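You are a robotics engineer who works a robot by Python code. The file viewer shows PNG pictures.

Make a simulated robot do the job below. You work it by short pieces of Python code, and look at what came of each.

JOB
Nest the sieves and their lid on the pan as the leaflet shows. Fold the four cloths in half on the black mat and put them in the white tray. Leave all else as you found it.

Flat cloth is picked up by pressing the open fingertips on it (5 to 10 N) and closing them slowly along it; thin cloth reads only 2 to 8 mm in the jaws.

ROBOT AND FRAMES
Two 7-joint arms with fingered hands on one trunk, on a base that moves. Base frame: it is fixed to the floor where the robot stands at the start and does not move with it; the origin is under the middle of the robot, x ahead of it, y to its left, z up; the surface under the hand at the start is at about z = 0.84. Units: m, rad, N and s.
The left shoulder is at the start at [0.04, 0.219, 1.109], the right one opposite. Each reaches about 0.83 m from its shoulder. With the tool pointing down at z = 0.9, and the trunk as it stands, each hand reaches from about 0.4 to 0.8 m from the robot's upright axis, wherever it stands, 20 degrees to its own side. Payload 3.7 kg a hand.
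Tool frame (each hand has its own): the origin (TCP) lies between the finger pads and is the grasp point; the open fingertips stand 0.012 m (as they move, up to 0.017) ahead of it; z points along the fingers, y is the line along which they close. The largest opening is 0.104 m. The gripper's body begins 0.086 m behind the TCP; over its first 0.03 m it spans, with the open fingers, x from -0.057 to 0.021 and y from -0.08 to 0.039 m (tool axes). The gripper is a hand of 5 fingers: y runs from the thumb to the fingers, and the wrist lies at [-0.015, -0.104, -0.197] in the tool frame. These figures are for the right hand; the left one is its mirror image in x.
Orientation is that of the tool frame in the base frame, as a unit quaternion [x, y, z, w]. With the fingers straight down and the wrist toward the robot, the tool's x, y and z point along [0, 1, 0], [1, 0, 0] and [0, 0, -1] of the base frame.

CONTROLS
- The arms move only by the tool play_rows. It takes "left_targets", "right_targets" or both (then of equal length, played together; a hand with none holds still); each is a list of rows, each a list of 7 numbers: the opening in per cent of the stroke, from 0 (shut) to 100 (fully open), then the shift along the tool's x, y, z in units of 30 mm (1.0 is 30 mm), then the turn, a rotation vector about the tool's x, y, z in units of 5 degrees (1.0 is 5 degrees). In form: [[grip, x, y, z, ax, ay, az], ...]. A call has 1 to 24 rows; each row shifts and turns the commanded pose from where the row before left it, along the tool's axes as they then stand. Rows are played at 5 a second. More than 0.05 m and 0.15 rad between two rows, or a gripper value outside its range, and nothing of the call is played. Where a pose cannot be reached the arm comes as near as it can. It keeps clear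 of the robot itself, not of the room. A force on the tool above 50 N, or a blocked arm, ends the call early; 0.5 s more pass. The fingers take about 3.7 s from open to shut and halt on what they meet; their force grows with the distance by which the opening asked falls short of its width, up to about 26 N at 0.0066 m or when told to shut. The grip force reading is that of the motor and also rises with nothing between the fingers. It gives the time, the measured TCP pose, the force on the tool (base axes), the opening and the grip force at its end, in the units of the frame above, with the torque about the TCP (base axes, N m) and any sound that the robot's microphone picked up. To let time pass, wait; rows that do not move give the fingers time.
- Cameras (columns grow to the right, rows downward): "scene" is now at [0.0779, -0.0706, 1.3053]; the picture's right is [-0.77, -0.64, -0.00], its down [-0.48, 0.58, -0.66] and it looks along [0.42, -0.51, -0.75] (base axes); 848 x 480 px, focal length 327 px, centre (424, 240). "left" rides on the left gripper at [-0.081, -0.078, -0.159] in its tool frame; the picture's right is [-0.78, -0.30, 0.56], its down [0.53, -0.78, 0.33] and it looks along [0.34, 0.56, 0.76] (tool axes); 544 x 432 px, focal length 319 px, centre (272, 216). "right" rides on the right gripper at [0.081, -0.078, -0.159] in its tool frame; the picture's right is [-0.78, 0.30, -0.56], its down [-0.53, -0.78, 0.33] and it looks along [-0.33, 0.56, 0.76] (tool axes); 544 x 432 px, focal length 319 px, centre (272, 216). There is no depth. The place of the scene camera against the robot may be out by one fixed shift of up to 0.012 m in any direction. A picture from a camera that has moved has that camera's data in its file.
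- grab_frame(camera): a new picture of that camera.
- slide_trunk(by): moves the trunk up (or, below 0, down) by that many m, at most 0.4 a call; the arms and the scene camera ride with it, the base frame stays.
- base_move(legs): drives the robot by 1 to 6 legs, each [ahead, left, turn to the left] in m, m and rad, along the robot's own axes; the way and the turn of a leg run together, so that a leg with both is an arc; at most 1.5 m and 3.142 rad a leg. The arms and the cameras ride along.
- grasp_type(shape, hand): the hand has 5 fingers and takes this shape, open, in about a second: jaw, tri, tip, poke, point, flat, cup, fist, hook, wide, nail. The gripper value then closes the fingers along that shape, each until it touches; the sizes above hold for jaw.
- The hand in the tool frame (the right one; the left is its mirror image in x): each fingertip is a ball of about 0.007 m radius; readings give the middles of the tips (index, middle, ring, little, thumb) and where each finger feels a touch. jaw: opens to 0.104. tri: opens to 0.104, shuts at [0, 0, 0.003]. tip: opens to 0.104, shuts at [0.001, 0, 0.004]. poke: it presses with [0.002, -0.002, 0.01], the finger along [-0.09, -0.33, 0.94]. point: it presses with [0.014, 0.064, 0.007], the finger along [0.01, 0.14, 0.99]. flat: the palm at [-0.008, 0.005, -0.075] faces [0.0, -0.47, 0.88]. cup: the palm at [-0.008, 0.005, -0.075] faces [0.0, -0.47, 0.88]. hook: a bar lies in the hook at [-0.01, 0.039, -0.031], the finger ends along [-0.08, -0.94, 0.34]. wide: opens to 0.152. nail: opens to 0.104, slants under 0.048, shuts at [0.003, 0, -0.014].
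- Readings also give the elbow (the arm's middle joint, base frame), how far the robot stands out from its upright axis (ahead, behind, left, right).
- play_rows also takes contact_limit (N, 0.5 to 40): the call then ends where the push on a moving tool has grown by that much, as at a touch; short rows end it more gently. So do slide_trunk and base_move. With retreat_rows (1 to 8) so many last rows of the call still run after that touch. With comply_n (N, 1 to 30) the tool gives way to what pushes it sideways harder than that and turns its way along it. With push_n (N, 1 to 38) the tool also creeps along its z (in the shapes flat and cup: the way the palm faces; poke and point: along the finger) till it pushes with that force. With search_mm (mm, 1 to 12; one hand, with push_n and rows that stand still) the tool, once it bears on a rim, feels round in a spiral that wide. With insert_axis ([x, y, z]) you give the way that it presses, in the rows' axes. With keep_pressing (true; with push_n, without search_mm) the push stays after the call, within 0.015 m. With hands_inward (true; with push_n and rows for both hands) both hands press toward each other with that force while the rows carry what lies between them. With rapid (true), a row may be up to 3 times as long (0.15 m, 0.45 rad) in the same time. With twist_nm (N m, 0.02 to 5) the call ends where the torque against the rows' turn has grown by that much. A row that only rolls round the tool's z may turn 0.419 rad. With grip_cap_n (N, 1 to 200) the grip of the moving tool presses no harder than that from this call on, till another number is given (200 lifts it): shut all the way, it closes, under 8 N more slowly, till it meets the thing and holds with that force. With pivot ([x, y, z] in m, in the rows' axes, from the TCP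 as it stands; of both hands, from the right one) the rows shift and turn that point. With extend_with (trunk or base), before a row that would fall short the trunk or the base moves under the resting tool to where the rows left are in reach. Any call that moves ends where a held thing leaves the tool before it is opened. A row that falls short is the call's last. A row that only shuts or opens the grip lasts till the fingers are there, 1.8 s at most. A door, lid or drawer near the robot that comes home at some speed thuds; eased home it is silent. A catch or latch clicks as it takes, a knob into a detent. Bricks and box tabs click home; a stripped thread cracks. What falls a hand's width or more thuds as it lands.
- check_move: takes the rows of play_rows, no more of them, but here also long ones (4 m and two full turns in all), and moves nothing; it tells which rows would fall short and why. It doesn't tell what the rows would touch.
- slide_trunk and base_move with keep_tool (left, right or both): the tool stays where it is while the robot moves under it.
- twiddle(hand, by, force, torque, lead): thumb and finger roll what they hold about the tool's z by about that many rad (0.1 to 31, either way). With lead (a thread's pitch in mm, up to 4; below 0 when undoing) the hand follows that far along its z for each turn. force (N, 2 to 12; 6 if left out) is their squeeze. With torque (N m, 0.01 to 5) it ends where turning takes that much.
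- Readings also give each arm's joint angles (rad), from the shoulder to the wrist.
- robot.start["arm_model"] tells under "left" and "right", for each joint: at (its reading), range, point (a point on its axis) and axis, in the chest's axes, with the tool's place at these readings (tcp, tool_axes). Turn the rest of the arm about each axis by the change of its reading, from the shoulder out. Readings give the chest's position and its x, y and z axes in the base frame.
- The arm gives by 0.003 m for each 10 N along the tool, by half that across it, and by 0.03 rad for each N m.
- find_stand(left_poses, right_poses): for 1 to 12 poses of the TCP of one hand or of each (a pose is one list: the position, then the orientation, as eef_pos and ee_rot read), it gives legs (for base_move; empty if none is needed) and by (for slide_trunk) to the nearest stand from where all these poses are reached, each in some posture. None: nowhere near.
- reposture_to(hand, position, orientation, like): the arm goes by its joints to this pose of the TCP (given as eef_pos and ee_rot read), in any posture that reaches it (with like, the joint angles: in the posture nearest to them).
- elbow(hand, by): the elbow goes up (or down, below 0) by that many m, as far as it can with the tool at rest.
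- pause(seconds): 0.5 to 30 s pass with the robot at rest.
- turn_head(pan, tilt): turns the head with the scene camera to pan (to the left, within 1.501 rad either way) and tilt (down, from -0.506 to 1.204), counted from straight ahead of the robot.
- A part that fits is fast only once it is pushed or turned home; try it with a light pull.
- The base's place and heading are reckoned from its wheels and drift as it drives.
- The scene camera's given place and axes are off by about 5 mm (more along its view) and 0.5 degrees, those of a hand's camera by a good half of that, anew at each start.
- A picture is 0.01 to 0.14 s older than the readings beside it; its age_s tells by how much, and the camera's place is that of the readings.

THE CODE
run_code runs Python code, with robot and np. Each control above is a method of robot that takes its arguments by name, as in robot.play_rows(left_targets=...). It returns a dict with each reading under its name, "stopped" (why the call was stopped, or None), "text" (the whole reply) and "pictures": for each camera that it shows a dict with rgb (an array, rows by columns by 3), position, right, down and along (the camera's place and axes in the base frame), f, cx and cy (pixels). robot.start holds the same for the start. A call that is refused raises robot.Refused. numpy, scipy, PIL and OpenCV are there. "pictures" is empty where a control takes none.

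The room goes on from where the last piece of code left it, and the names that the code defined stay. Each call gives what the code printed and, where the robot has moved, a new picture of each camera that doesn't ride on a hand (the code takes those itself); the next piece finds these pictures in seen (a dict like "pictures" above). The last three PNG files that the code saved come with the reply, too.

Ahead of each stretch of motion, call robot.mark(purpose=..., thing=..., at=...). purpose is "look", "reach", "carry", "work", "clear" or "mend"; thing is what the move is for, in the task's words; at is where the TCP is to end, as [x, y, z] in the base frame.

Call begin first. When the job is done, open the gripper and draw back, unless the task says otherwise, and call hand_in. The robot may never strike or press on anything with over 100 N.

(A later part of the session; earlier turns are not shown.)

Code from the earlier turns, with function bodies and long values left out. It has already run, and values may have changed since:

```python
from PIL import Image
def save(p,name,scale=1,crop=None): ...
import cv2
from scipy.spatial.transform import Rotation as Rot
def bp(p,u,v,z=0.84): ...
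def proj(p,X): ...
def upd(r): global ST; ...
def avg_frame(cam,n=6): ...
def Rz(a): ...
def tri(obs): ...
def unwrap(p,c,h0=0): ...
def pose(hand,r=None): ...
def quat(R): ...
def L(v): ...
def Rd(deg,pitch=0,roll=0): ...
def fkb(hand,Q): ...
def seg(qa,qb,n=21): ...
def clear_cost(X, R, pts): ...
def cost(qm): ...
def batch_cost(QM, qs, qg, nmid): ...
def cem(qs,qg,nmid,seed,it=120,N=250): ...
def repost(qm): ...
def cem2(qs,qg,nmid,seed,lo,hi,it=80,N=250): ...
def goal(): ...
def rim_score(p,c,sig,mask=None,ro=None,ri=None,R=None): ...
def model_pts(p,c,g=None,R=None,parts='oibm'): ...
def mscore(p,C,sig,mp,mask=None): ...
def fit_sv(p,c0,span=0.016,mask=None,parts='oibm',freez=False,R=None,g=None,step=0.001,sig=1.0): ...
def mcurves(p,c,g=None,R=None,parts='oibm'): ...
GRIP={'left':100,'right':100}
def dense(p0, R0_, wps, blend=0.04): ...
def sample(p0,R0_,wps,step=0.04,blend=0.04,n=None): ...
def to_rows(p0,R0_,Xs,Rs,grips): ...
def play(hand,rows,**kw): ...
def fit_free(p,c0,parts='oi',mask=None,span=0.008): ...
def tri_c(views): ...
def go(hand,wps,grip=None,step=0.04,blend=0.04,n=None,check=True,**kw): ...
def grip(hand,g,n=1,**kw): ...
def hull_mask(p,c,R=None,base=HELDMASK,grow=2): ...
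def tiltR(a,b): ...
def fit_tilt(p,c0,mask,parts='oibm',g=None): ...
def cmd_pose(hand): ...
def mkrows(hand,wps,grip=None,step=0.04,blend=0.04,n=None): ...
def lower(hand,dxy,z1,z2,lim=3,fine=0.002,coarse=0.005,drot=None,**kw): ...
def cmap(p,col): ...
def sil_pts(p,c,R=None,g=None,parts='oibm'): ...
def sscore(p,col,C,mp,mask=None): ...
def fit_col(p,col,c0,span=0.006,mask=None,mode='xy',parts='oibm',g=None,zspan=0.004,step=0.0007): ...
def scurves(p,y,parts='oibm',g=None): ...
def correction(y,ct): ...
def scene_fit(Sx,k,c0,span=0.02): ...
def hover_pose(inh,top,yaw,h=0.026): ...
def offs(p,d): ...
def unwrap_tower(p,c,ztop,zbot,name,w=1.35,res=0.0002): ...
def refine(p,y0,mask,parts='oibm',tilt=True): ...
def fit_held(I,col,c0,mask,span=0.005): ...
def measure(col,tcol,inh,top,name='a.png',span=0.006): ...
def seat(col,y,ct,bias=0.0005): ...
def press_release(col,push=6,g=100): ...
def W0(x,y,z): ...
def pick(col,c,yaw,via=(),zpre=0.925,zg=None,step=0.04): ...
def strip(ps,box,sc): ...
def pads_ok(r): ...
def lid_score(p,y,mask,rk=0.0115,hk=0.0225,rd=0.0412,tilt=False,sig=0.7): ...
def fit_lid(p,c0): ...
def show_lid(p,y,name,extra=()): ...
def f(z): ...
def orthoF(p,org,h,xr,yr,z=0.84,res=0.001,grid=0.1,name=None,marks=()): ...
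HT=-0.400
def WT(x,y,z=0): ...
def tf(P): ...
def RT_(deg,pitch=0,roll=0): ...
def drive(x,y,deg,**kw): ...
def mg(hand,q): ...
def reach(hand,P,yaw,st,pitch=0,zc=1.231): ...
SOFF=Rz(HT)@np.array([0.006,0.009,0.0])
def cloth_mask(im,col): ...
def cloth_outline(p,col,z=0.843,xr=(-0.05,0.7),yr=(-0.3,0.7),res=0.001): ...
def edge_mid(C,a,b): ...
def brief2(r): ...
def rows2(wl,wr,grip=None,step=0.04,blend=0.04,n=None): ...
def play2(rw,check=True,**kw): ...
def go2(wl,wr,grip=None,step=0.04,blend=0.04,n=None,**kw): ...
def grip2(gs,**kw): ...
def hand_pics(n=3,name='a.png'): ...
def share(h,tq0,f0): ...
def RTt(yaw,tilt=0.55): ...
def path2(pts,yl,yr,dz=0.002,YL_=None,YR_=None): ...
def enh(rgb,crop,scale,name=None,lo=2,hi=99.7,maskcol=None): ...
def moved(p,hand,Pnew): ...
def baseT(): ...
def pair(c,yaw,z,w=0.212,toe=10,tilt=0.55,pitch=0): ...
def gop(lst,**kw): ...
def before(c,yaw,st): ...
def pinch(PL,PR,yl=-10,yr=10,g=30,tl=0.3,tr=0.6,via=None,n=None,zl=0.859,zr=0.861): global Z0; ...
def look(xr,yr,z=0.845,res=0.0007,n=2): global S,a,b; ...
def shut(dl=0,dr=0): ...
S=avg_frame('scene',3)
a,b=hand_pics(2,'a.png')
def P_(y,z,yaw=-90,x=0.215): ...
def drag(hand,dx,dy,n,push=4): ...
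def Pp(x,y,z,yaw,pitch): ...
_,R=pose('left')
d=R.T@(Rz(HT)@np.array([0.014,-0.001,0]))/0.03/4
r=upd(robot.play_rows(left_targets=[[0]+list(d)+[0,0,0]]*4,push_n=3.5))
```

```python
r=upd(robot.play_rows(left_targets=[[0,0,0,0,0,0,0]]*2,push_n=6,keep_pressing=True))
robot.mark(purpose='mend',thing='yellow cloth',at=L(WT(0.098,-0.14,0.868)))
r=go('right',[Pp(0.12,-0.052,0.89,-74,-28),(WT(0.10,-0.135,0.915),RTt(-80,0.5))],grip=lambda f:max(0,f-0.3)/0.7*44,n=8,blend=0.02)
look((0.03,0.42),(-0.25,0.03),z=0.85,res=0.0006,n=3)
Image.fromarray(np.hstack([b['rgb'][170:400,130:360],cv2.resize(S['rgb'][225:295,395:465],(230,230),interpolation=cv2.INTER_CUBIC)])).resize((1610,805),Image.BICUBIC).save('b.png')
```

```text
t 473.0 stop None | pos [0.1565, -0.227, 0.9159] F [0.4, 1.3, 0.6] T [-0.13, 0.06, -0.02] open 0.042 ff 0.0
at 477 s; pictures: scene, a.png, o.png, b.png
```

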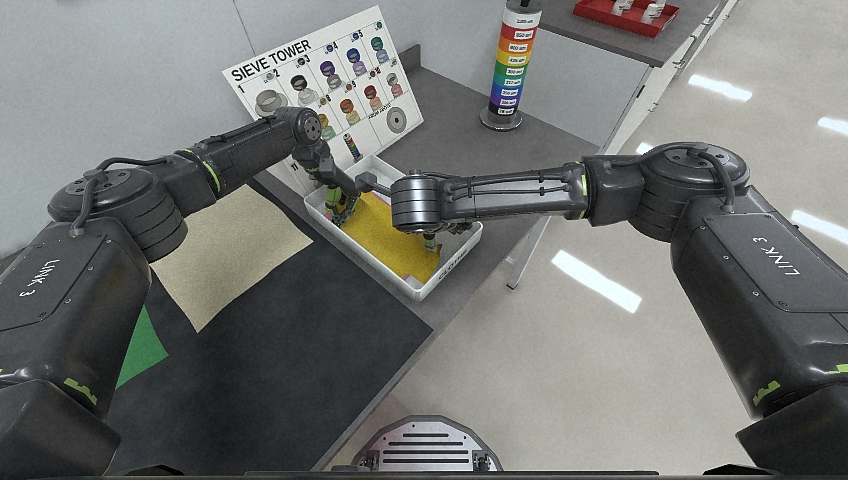

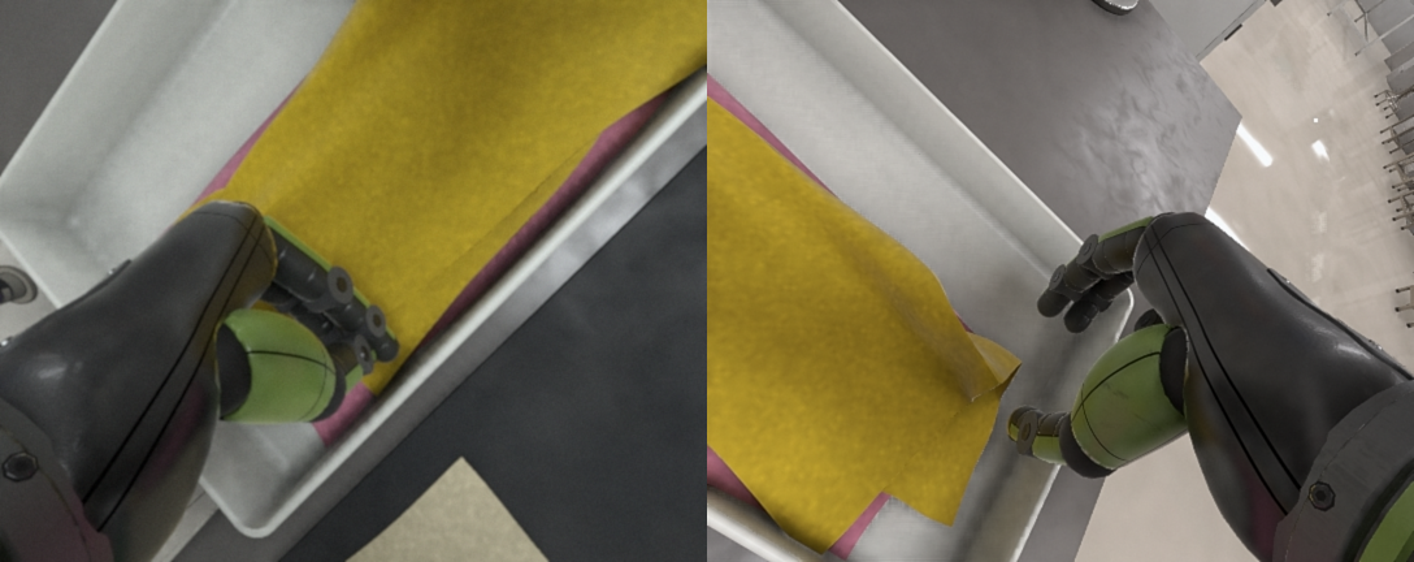

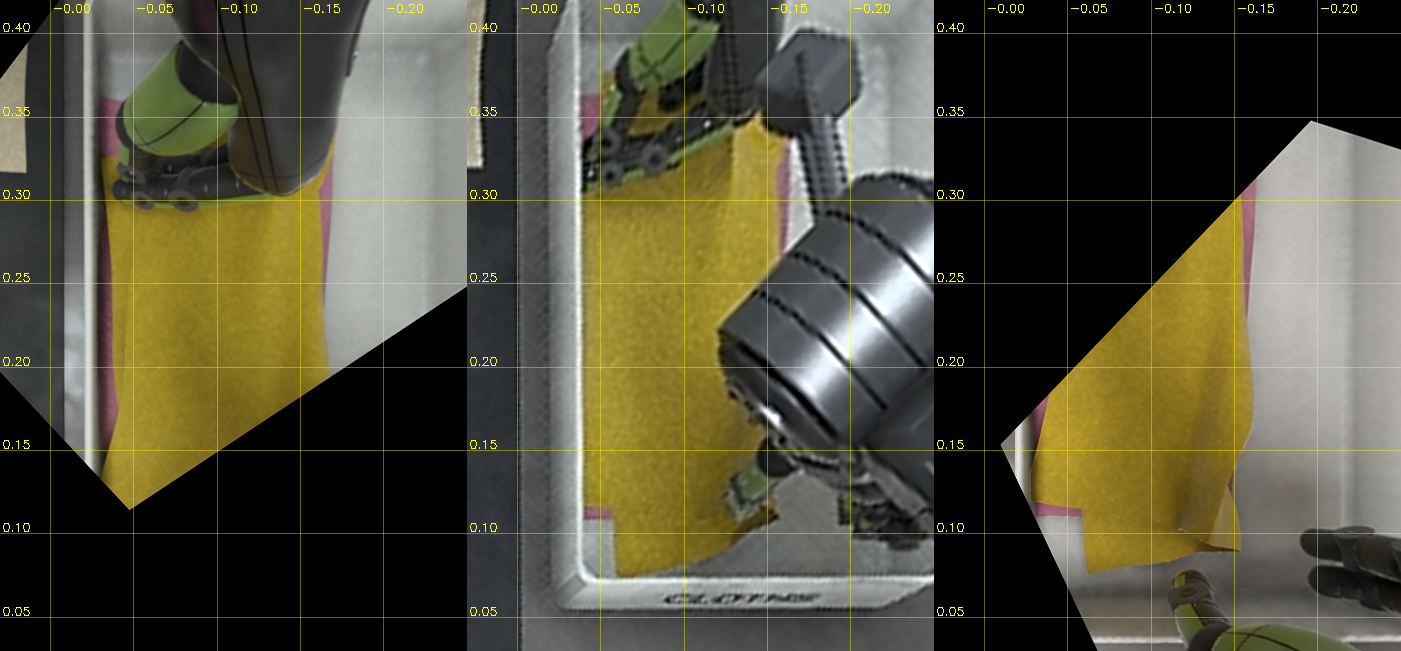

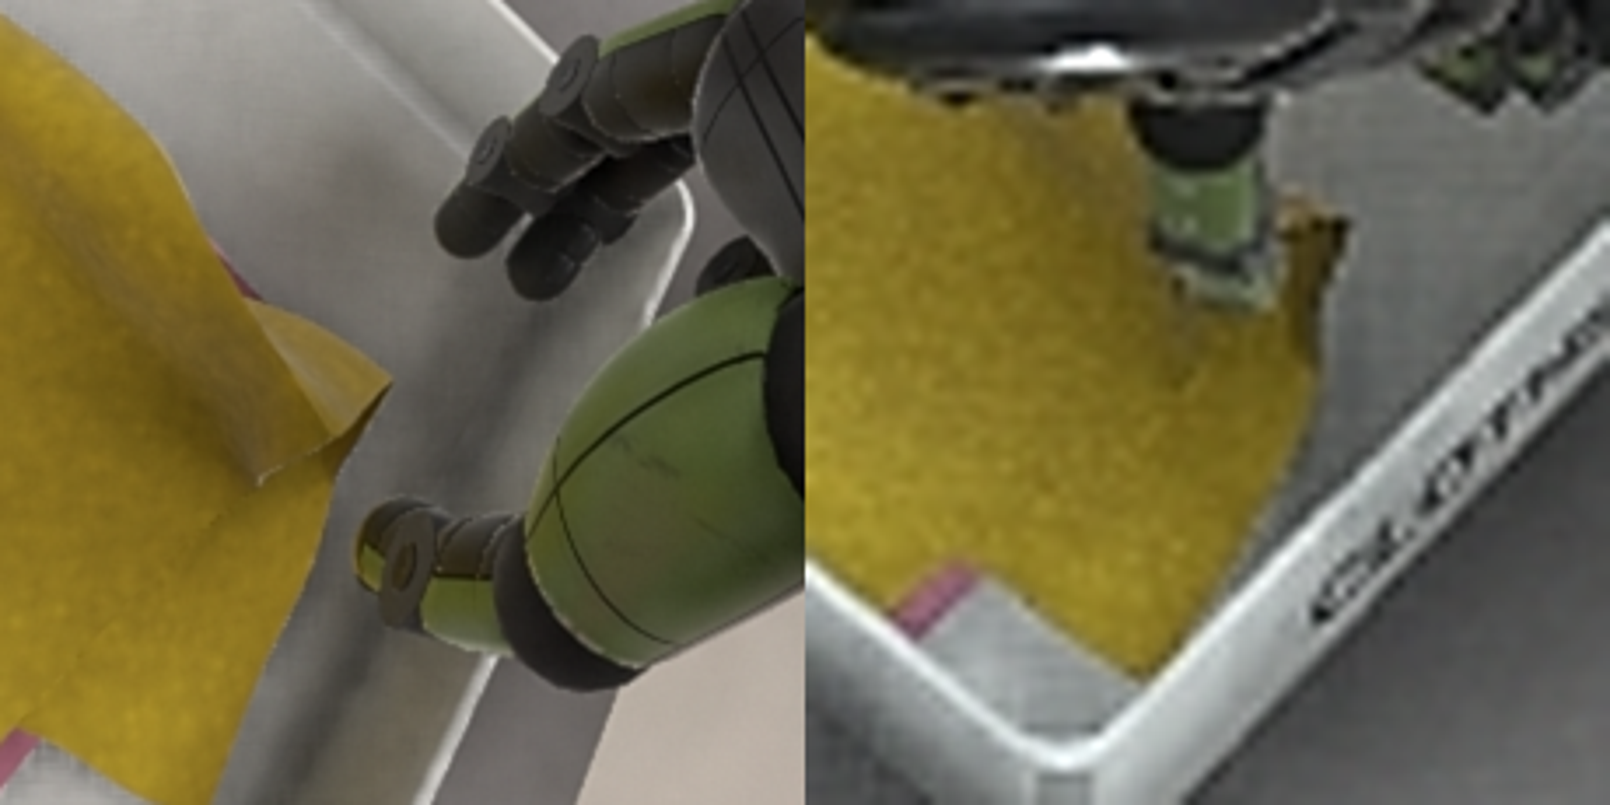

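```python
Sx=offs(S,SOFF); b0=moved(b,'right',(0.0999,-0.0996,0.9409))
X=tri([(Sx,442,244.1),(b,241.4,279.4)]); print('tip',tf(X).round(3),np.round(proj(Sx,X),1),np.round(proj(b,X),1))
X=tri([(b0,217.7,275.4),(b,203.7,308.6)]); print('ridge',tf(X).round(3),np.round(proj(b0,X),1),np.round(proj(b,X),1))
X=tri([(b0,221.5,237),(b,200,254.5)]); print('notch',tf(X).round(3),np.round(proj(b0,X),1),np.round(proj(b,X),1))
for z in (0.86,0.87,0.88): print(z,[tf(bp(b,u,v,z)).round(3) for u,v in [(241.4,279.4),(203.7,308.6),(200,254.5),(225,295)]])
```

```text
tip [ 0.099 -0.14   0.877] [441.7 244.4] [242.3 278.6]
ridge [ 0.103 -0.115  0.855] [217.1 275.1] [204.5 308.9]
notch [ 0.128 -0.133  0.877] [217.7 232.4] [204.6 259.9]
0.86 [array([ 0.093, -0.148,  0.86 ]), array([ 0.105, -0.113,  0.86 ]), array([ 0.13 , -0.142,  0.86 ]), array([ 0.098, -0.13 ,  0.86 ])]
0.87 [array([ 0.097, -0.143,  0.87 ]), array([ 0.108, -0.11 ,  0.87 ]), array([ 0.132, -0.137,  0.87 ]), array([ 0.101, -0.126,  0.87 ])]
0.88 [array([ 0.1  , -0.138,  0.88 ]), array([ 0.111, -0.107,  0.88 ]), array([ 0.134, -0.133,  0.88 ]), array([ 0.104, -0.122,  0.88 ])]
at 477 s; pictures: none, as the robot has not moved
```

```python
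r=go('right',[(WT(0.107,-0.131,0.895),RTt(-85,0.5)),(WT(0.107,-0.130,0.871),RTt(-85,0.5))],grip=38,n=4,blend=0.01)
r=upd(robot.play_rows(right_targets=[[0,0,0,0,0,0,0]])); GRIP['right']=0; brief2(r); print(r['right_fingertips'])
look((0.03,0.42),(-0.25,0.03),z=0.85,res=0.0006,n=2)
```

```text
t 481.8 stop None | pos [0.165, -0.2243, 0.8709] F [0.3, 1.2, 0.6] T [-0.11, 0.04, 0.0] open 0.0391 ff 0.0
t 484.5 stop None
   left T-pos [ 0.316  -0.048   0.8564] F [-0.6, -0.5, 6.3] open 0.0 ff 26.0 touch None
   right T-pos [ 0.1067 -0.1302  0.871 ] F [0.3, 1.3, 0.9] open 0.0 ff 25.9 touch None
[[0.0098, 0.0007, 0.0035], [-0.0088, 0.0026, 0.0045], [-0.0255, -0.0079, -0.0604], [-0.0352, -0.0077, -0.0672], [-0.0005, -0.0058, 0.0032]]
at 488 s; pictures: scene, a.png, o.png
```

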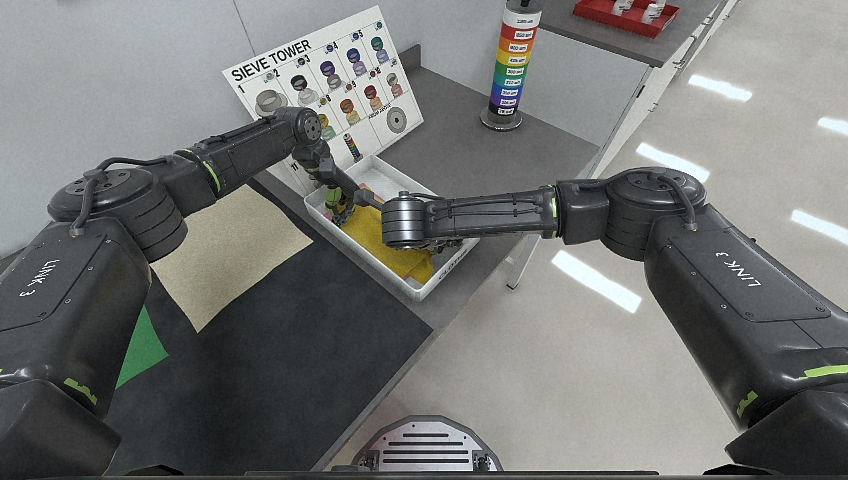

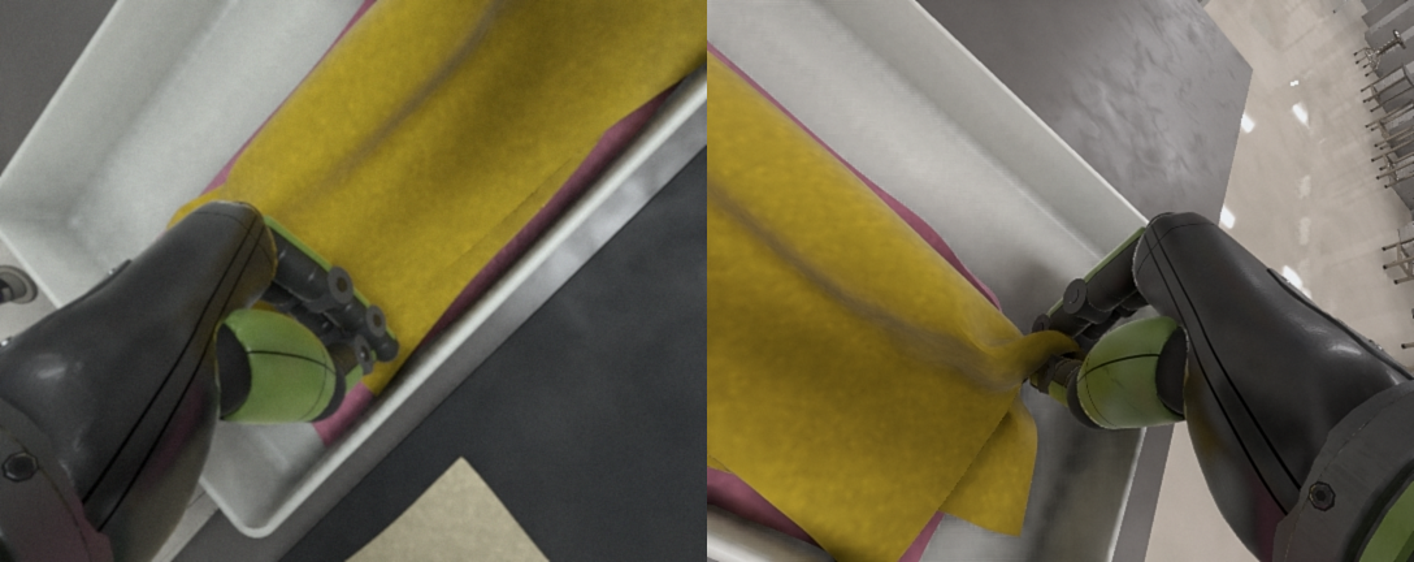

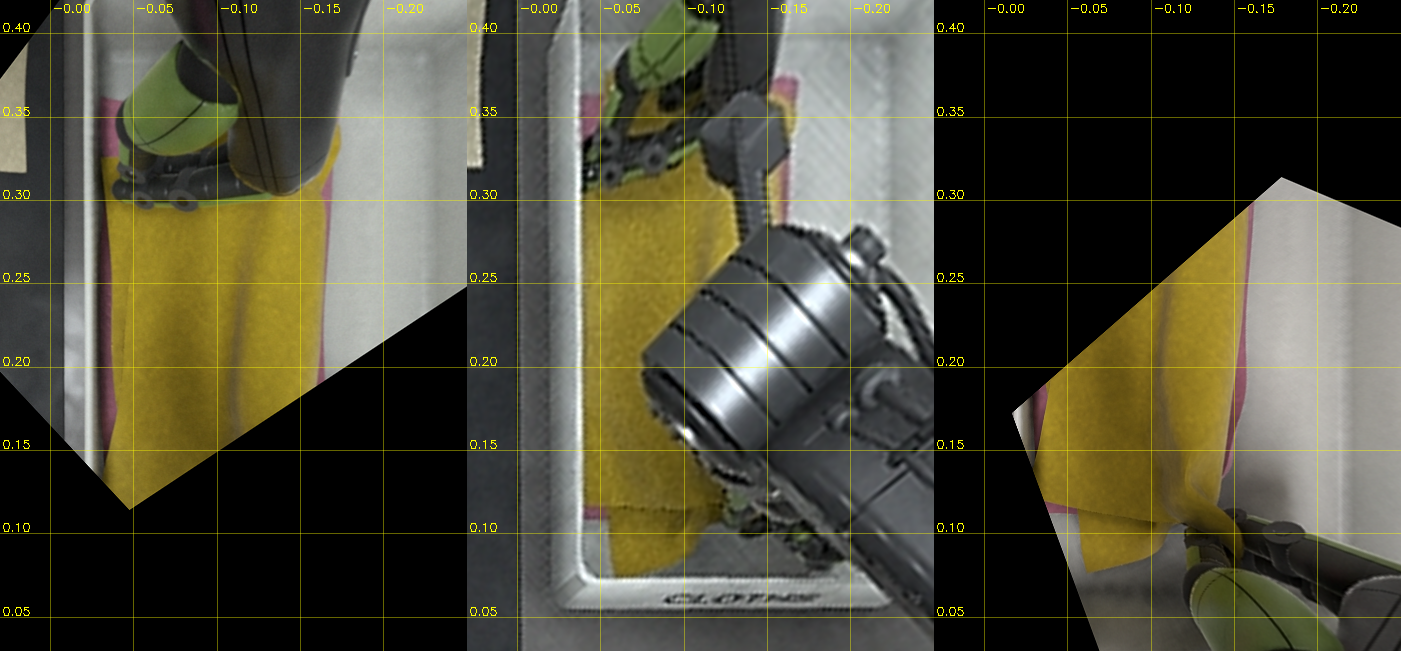

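```python
r=go('right',[(WT(0.101,-0.130,0.90),RTt(-85,0.5)),(WT(0.080,-0.130,0.908),RTt(-85,0.5))],grip=0,n=7,blend=0.012,contact_limit=2.5)
brief2(r)
look((0.03,0.42),(-0.25,0.03),z=0.85,res=0.0006,n=2)
```

```text
t 493.8 stop stopped in row 7 (right hand): the force on the tool changed by as much as was asked; the commanded pose now lies on the row's line, as far along as the tool got | pos [0.1446, -0.2133, 0.9057] F [2.1, 0.9, 0.0] T [-0.12, 0.07, -0.03] open 0.0 ff 26.6
t 493.8 stop stopped in row 7 (right hand): the force on the tool changed by as much as was asked; the commanded pose now lies on the row's line, as far along as the tool got
   left T-pos [ 0.3158 -0.0481  0.8564] F [-1.0, -0.4, 6.5] open 0.0 ff 25.8 touch None
   right T-pos [ 0.0837 -0.1279  0.9057] F [2.1, 0.9, 0.0] open 0.0 ff 26.6 touch None
at 497 s; pictures: scene, a.png, o.png
```

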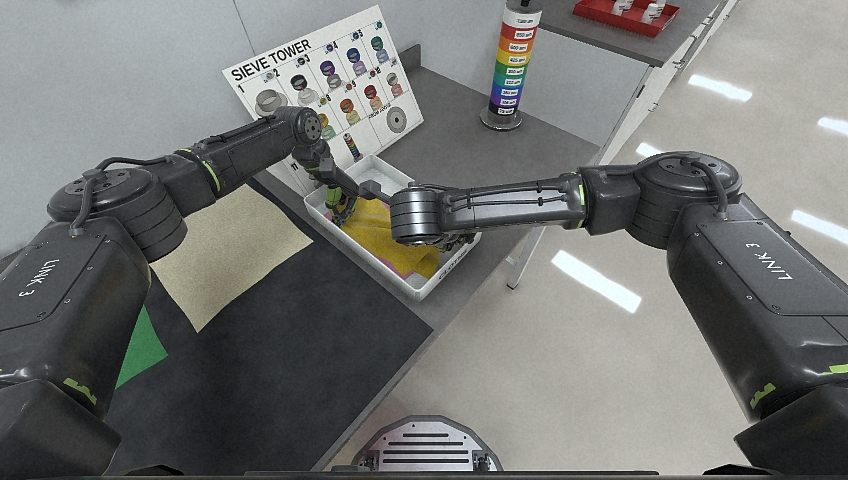

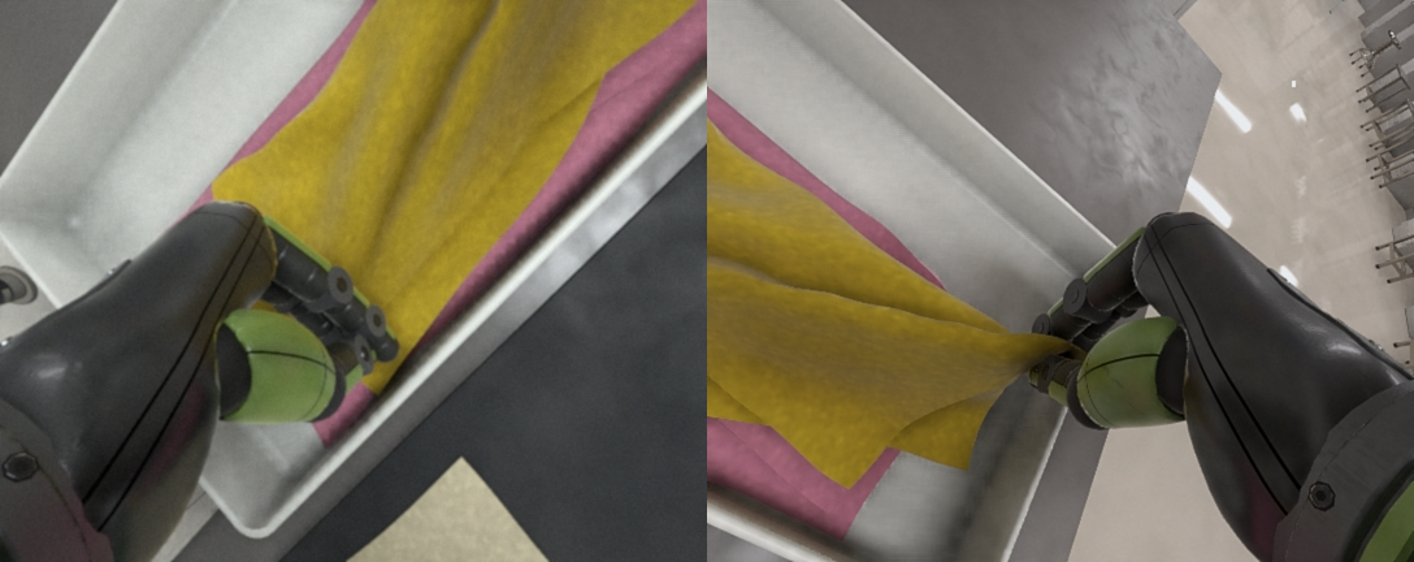

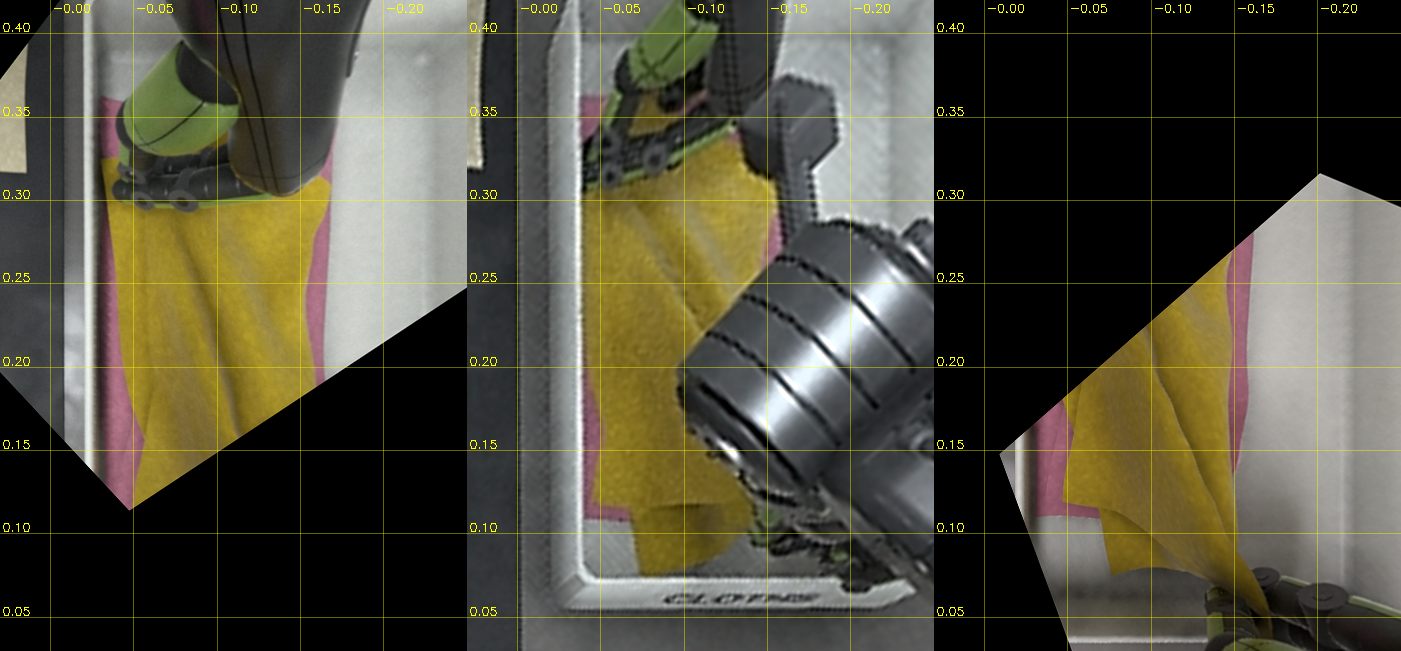

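```python
r=go2([Pp(0.315,-0.058,0.89,-106,-26),(WT(0.305,-0.135,0.925),RTt(-100,0.5))],[(WT(0.086,-0.132,0.905),RTt(-83,0.5)),(WT(0.09,-0.14,0.905),RTt(-80,0.5))],grip=dict(left=lambda f:max(0,f-0.3)/0.7*40,right=0),n=8,blend=0.02)
look((0.03,0.42),(-0.25,0.03),z=0.85,res=0.0006,n=3)
```

```text
t 503.4 stop None
   left T-pos [ 0.3055 -0.1343  0.9255] F [0.4, -0.3, 1.0] open 0.0418 ff 0.1 touch None
   right T-pos [ 0.0906 -0.1399  0.9049] F [0.1, 1.4, 0.4] open 0.0 ff 26.3 touch None
at 503 s; pictures: scene, a.png, o.png
```

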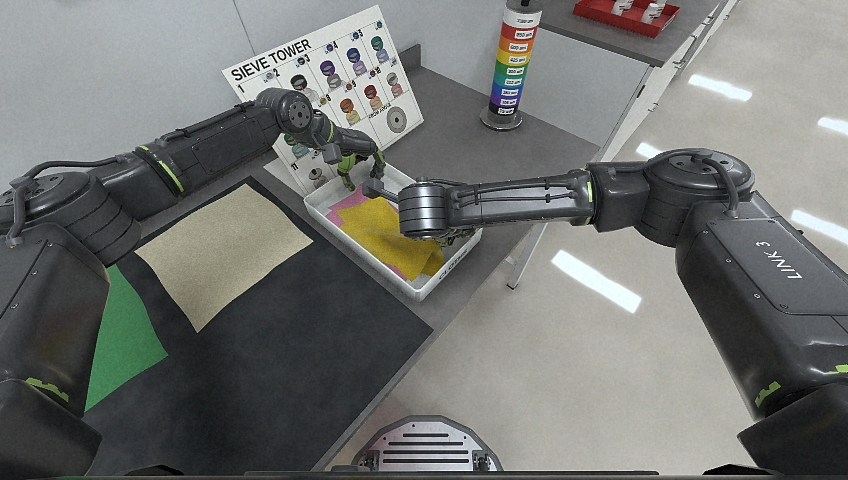

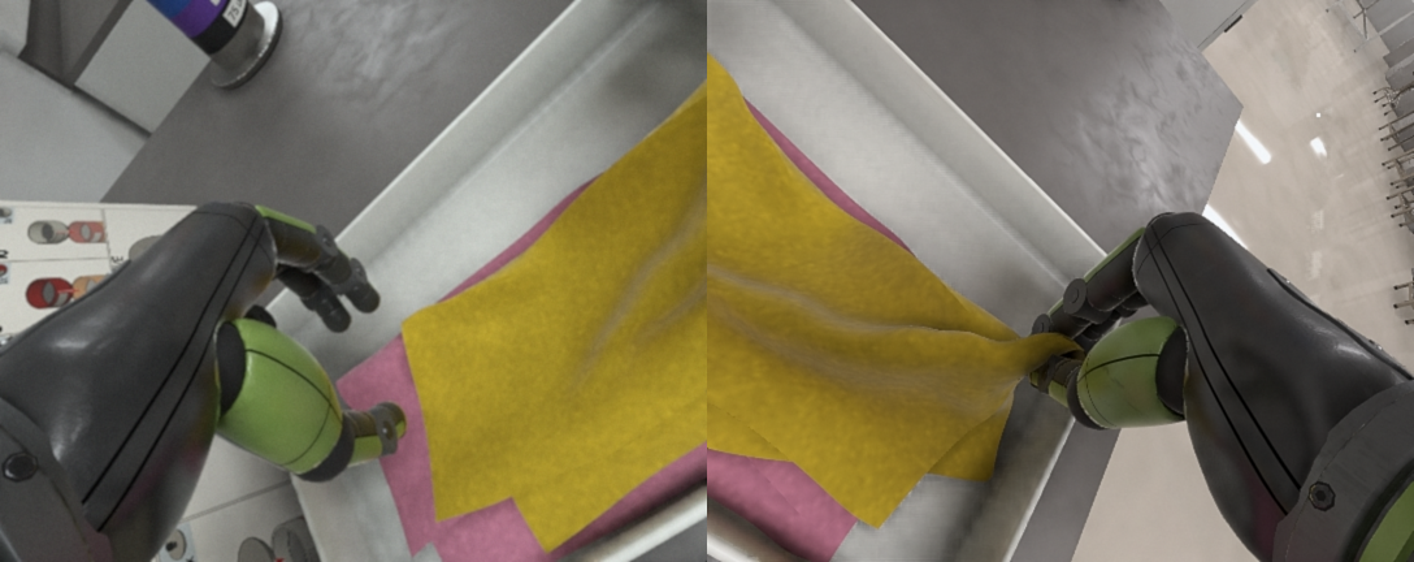

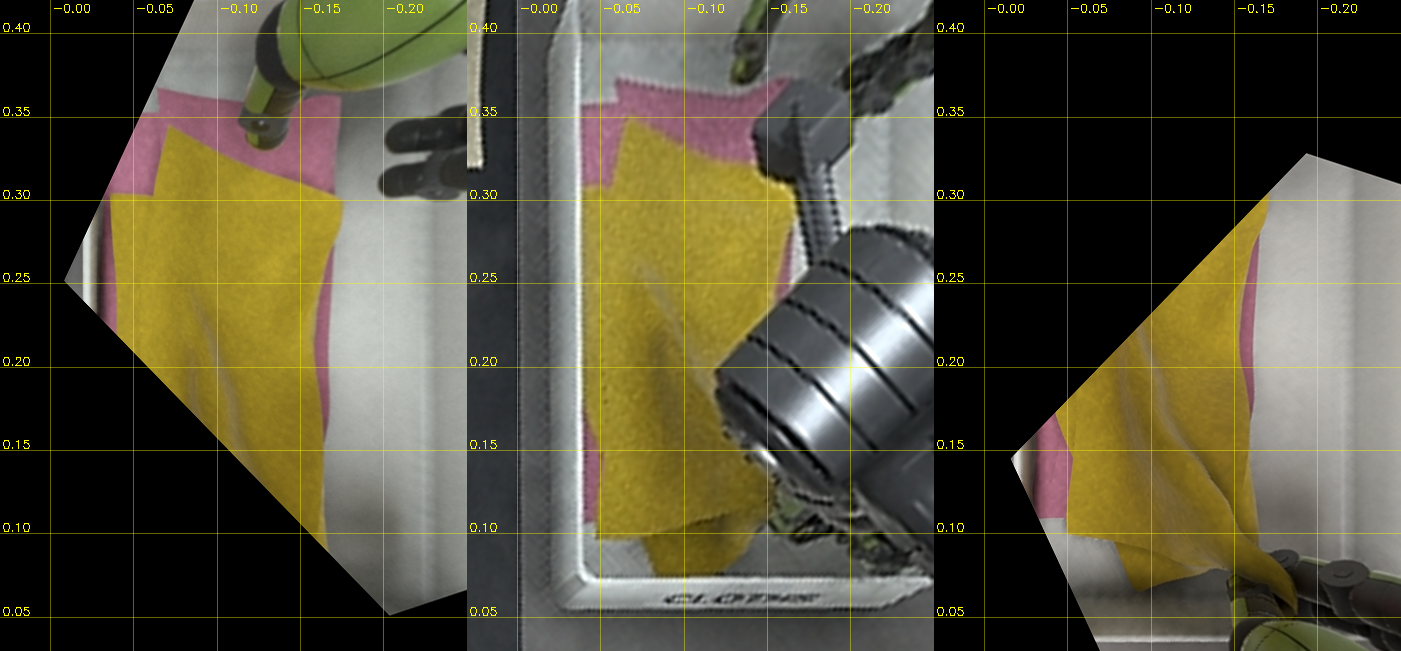

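```python
r=go2([(WT(0.325,-0.135,0.945),RTt(-103,0.5))],[(WT(0.105,-0.10,0.955),RTt(-85,0.5)),(WT(0.13,-0.06,1.0),RTt(-90,0.5))],grip=dict(left=48,right=0),n=7,blend=0.03)
look((0.03,0.42),(-0.25,0.03),z=0.85,res=0.0006,n=2); save(S,'s.png',5,(290,120,500,310))
```

```text
t 505.2 stop None
   left T-pos [ 0.3256 -0.1343  0.9442] F [0.2, -0.1, 0.7] open 0.0487 ff 0.0 touch None
   right T-pos [ 0.1308 -0.0595  0.9998] F [0.1, 1.2, 0.5] open 0.0 ff 25.8 touch None
at 505 s; pictures: scene, a.png, o.png, s.png
```

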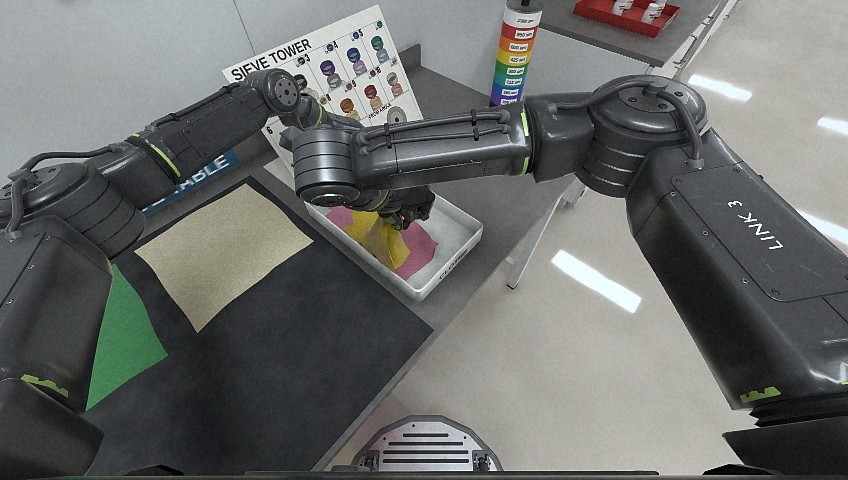

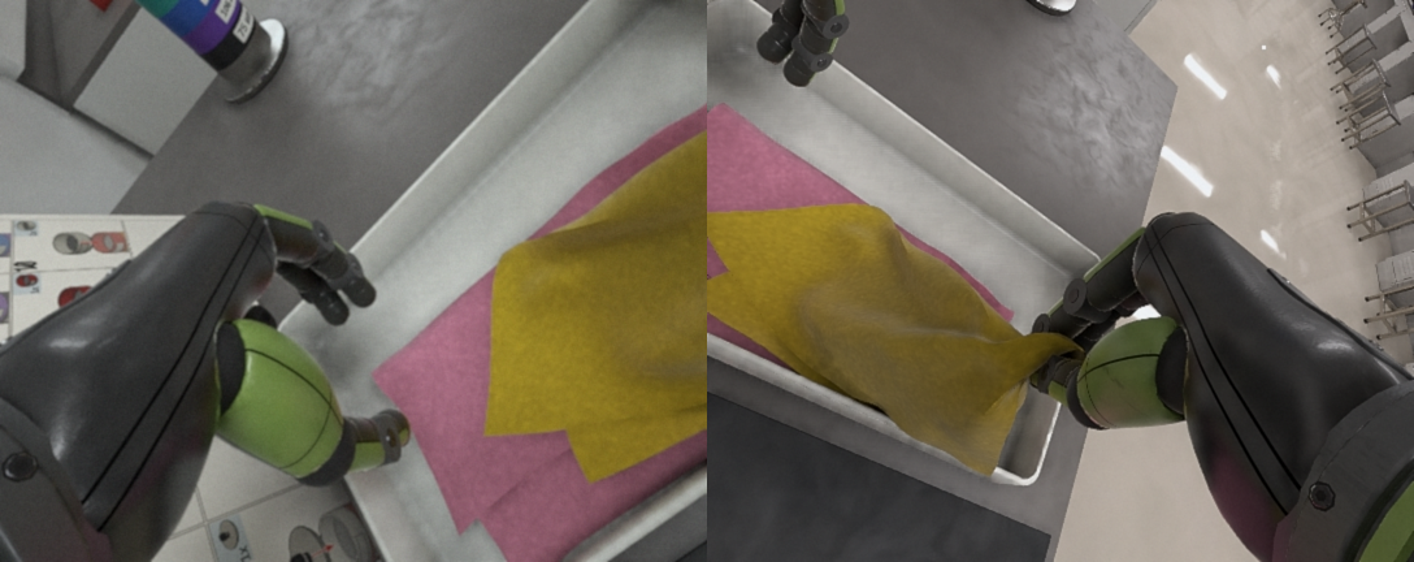

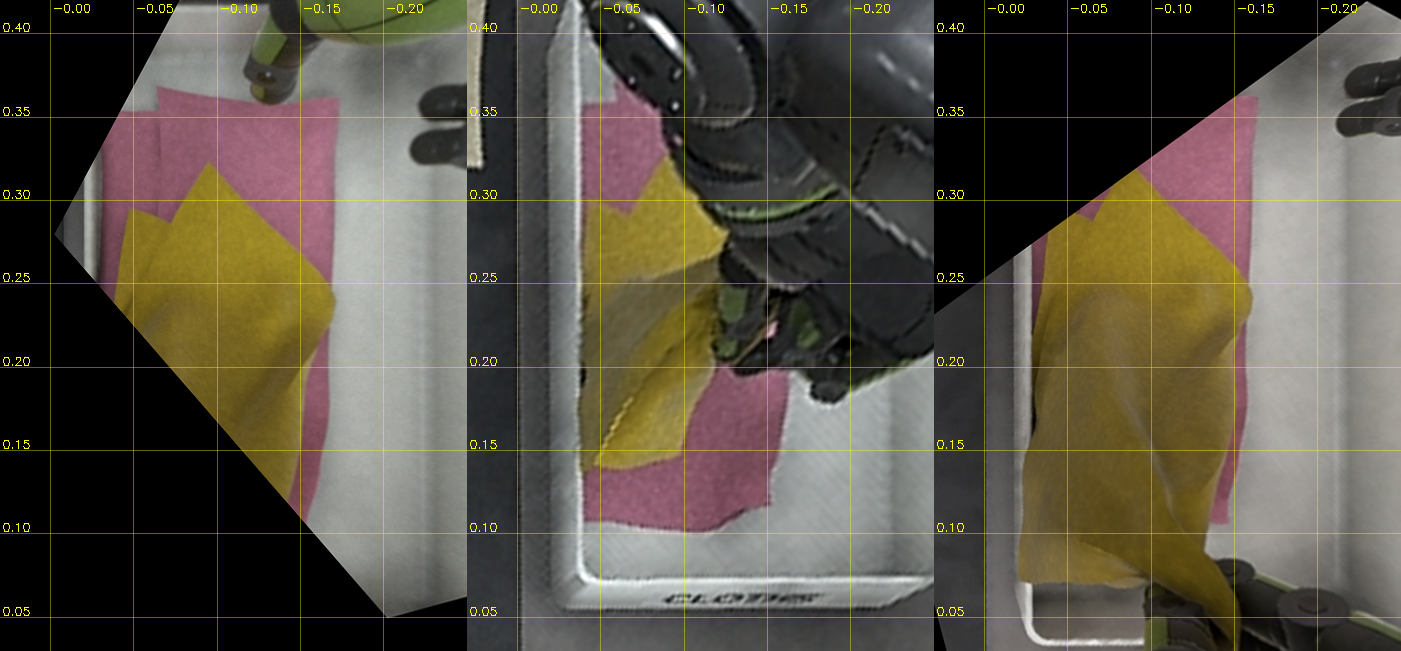

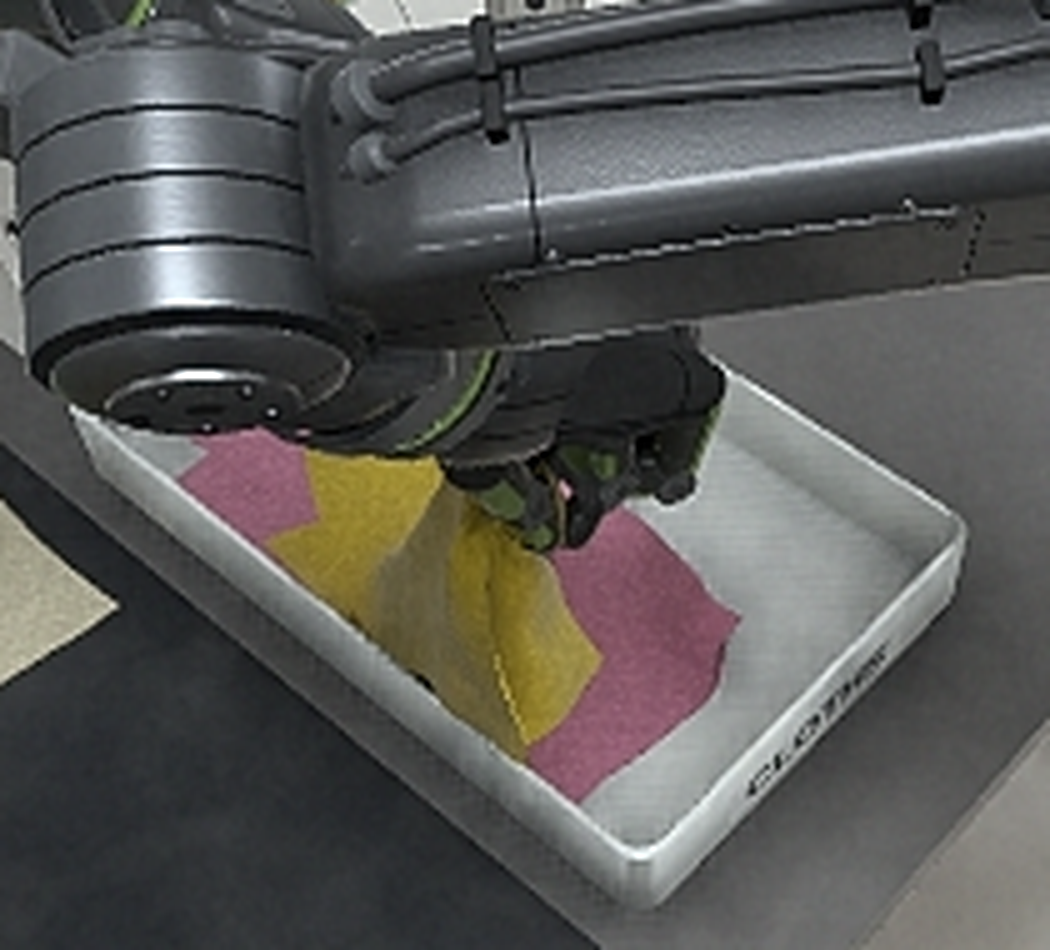

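```python
def Ph(x,y,z,yaw,pitch=0,tilt=0.5):
    n=np.array([-np.sin(np.radians(yaw)),np.cos(np.radians(yaw)),0])
    return WT(x,y,z),Rot.from_rotvec(np.radians(-pitch)*(Rz(HT)@n)).as_matrix()@RTt(yaw,tilt)
STP=np.array([-0.33,0.17,0.])
cl,_=before((0.16,0.37),0,STP); print(cl, before((0.18,0.17),0,STP))
for pt,yw in ((0,-60),(0,-45),(20,-45),(30,-45)):
    wl=[Ph(0.335,-0.07,1.0,-90),Ph(*cl,1.02,-58)]
    wr=[Ph(0.165,-0.08,1.10,-80,pt*0.5),Ph(0.19,-0.11,1.21,yw,pt)]
    rw=rows2(wl,wr,dict(left=40,right=0),blend=0.04,n=14)
    c=robot.check_move(left_targets=rw['left'],right_targets=rw['right']); print(pt,yw,c['text'][:330].split('\nleft fingertips')[0],'\n')
```

```text
[0.27279347 0.00569649] (array([ 0.1369176 , -0.14241748]), np.float64(-48.24304635001531))
0 -60 every row is in reach 

0 -45 every row is in reach 

20 -45 every row is in reach 

30 -45 every row is in reach
at 505 s; pictures: scene
```

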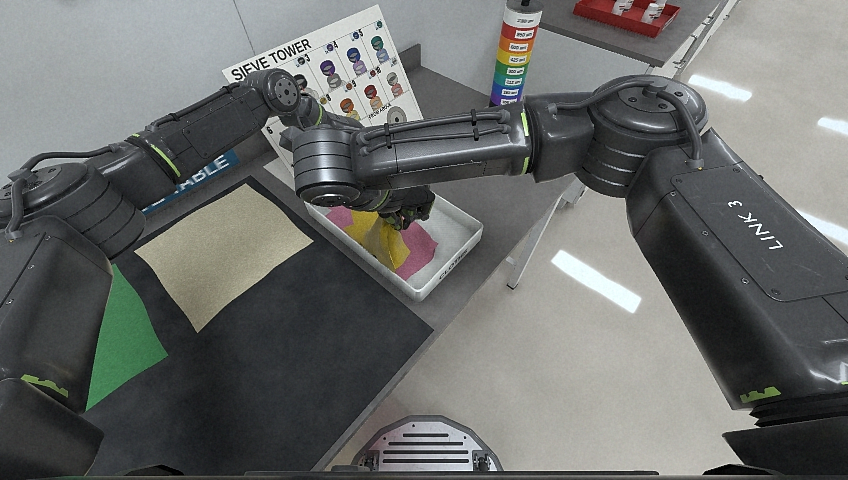

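```python
cl,_=before((0.14,0.47),0,STP); print(cl)
robot.mark(purpose='mend',thing='yellow cloth',at=L(WT(0.17,-0.12,1.21)))
r=go2([Ph(0.345,-0.06,0.99,-92),Ph(*cl,1.03,-58)],[Ph(0.165,-0.075,1.10,-78),Ph(0.17,-0.12,1.21,-48)],grip=dict(left=40,right=0),n=13,blend=0.04)
a,b=hand_pics(2,'a.png'); S=avg_frame('scene',3)
```

```text
[0.33407168 0.08721324]
t 508.5 stop None
   left T-pos [0.3343 0.088  1.0294] F [0.3, -0.2, 0.9] open 0.0406 ff 0.1 touch None
   right T-pos [ 0.1709 -0.1193  1.2098] F [0.2, 1.2, 0.5] open 0.0 ff 25.8 touch None
at 510 s; pictures: scene, a.png
```

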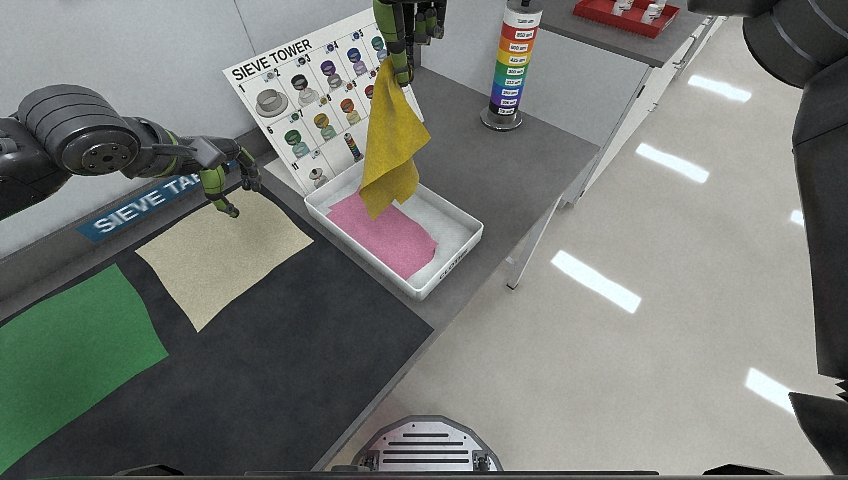

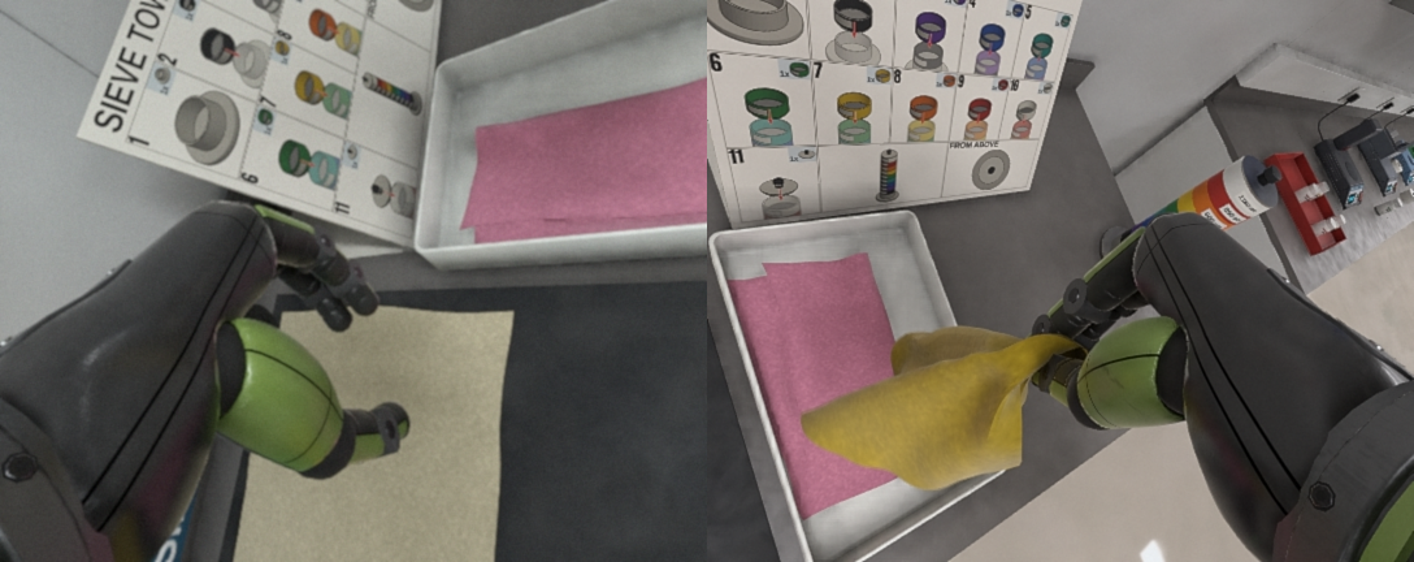

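```python
S=avg_frame('scene',10); b=avg_frame('right',4)
A=cv2.resize(S['rgb'][40:235,335:455],None,fx=4.6,fy=4.6,interpolation=cv2.INTER_CUBIC)
E=cv2.cvtColor(enh(S['rgb'],(335,40,455,235),4.6,maskcol='yellow'),cv2.COLOR_GRAY2RGB)
Image.fromarray(np.hstack([A,E])).save('s.png')
save(b,'b.png',4.5,(50,220,310,400))
```

```text
at 510 s; pictures: s.png, b.png
```

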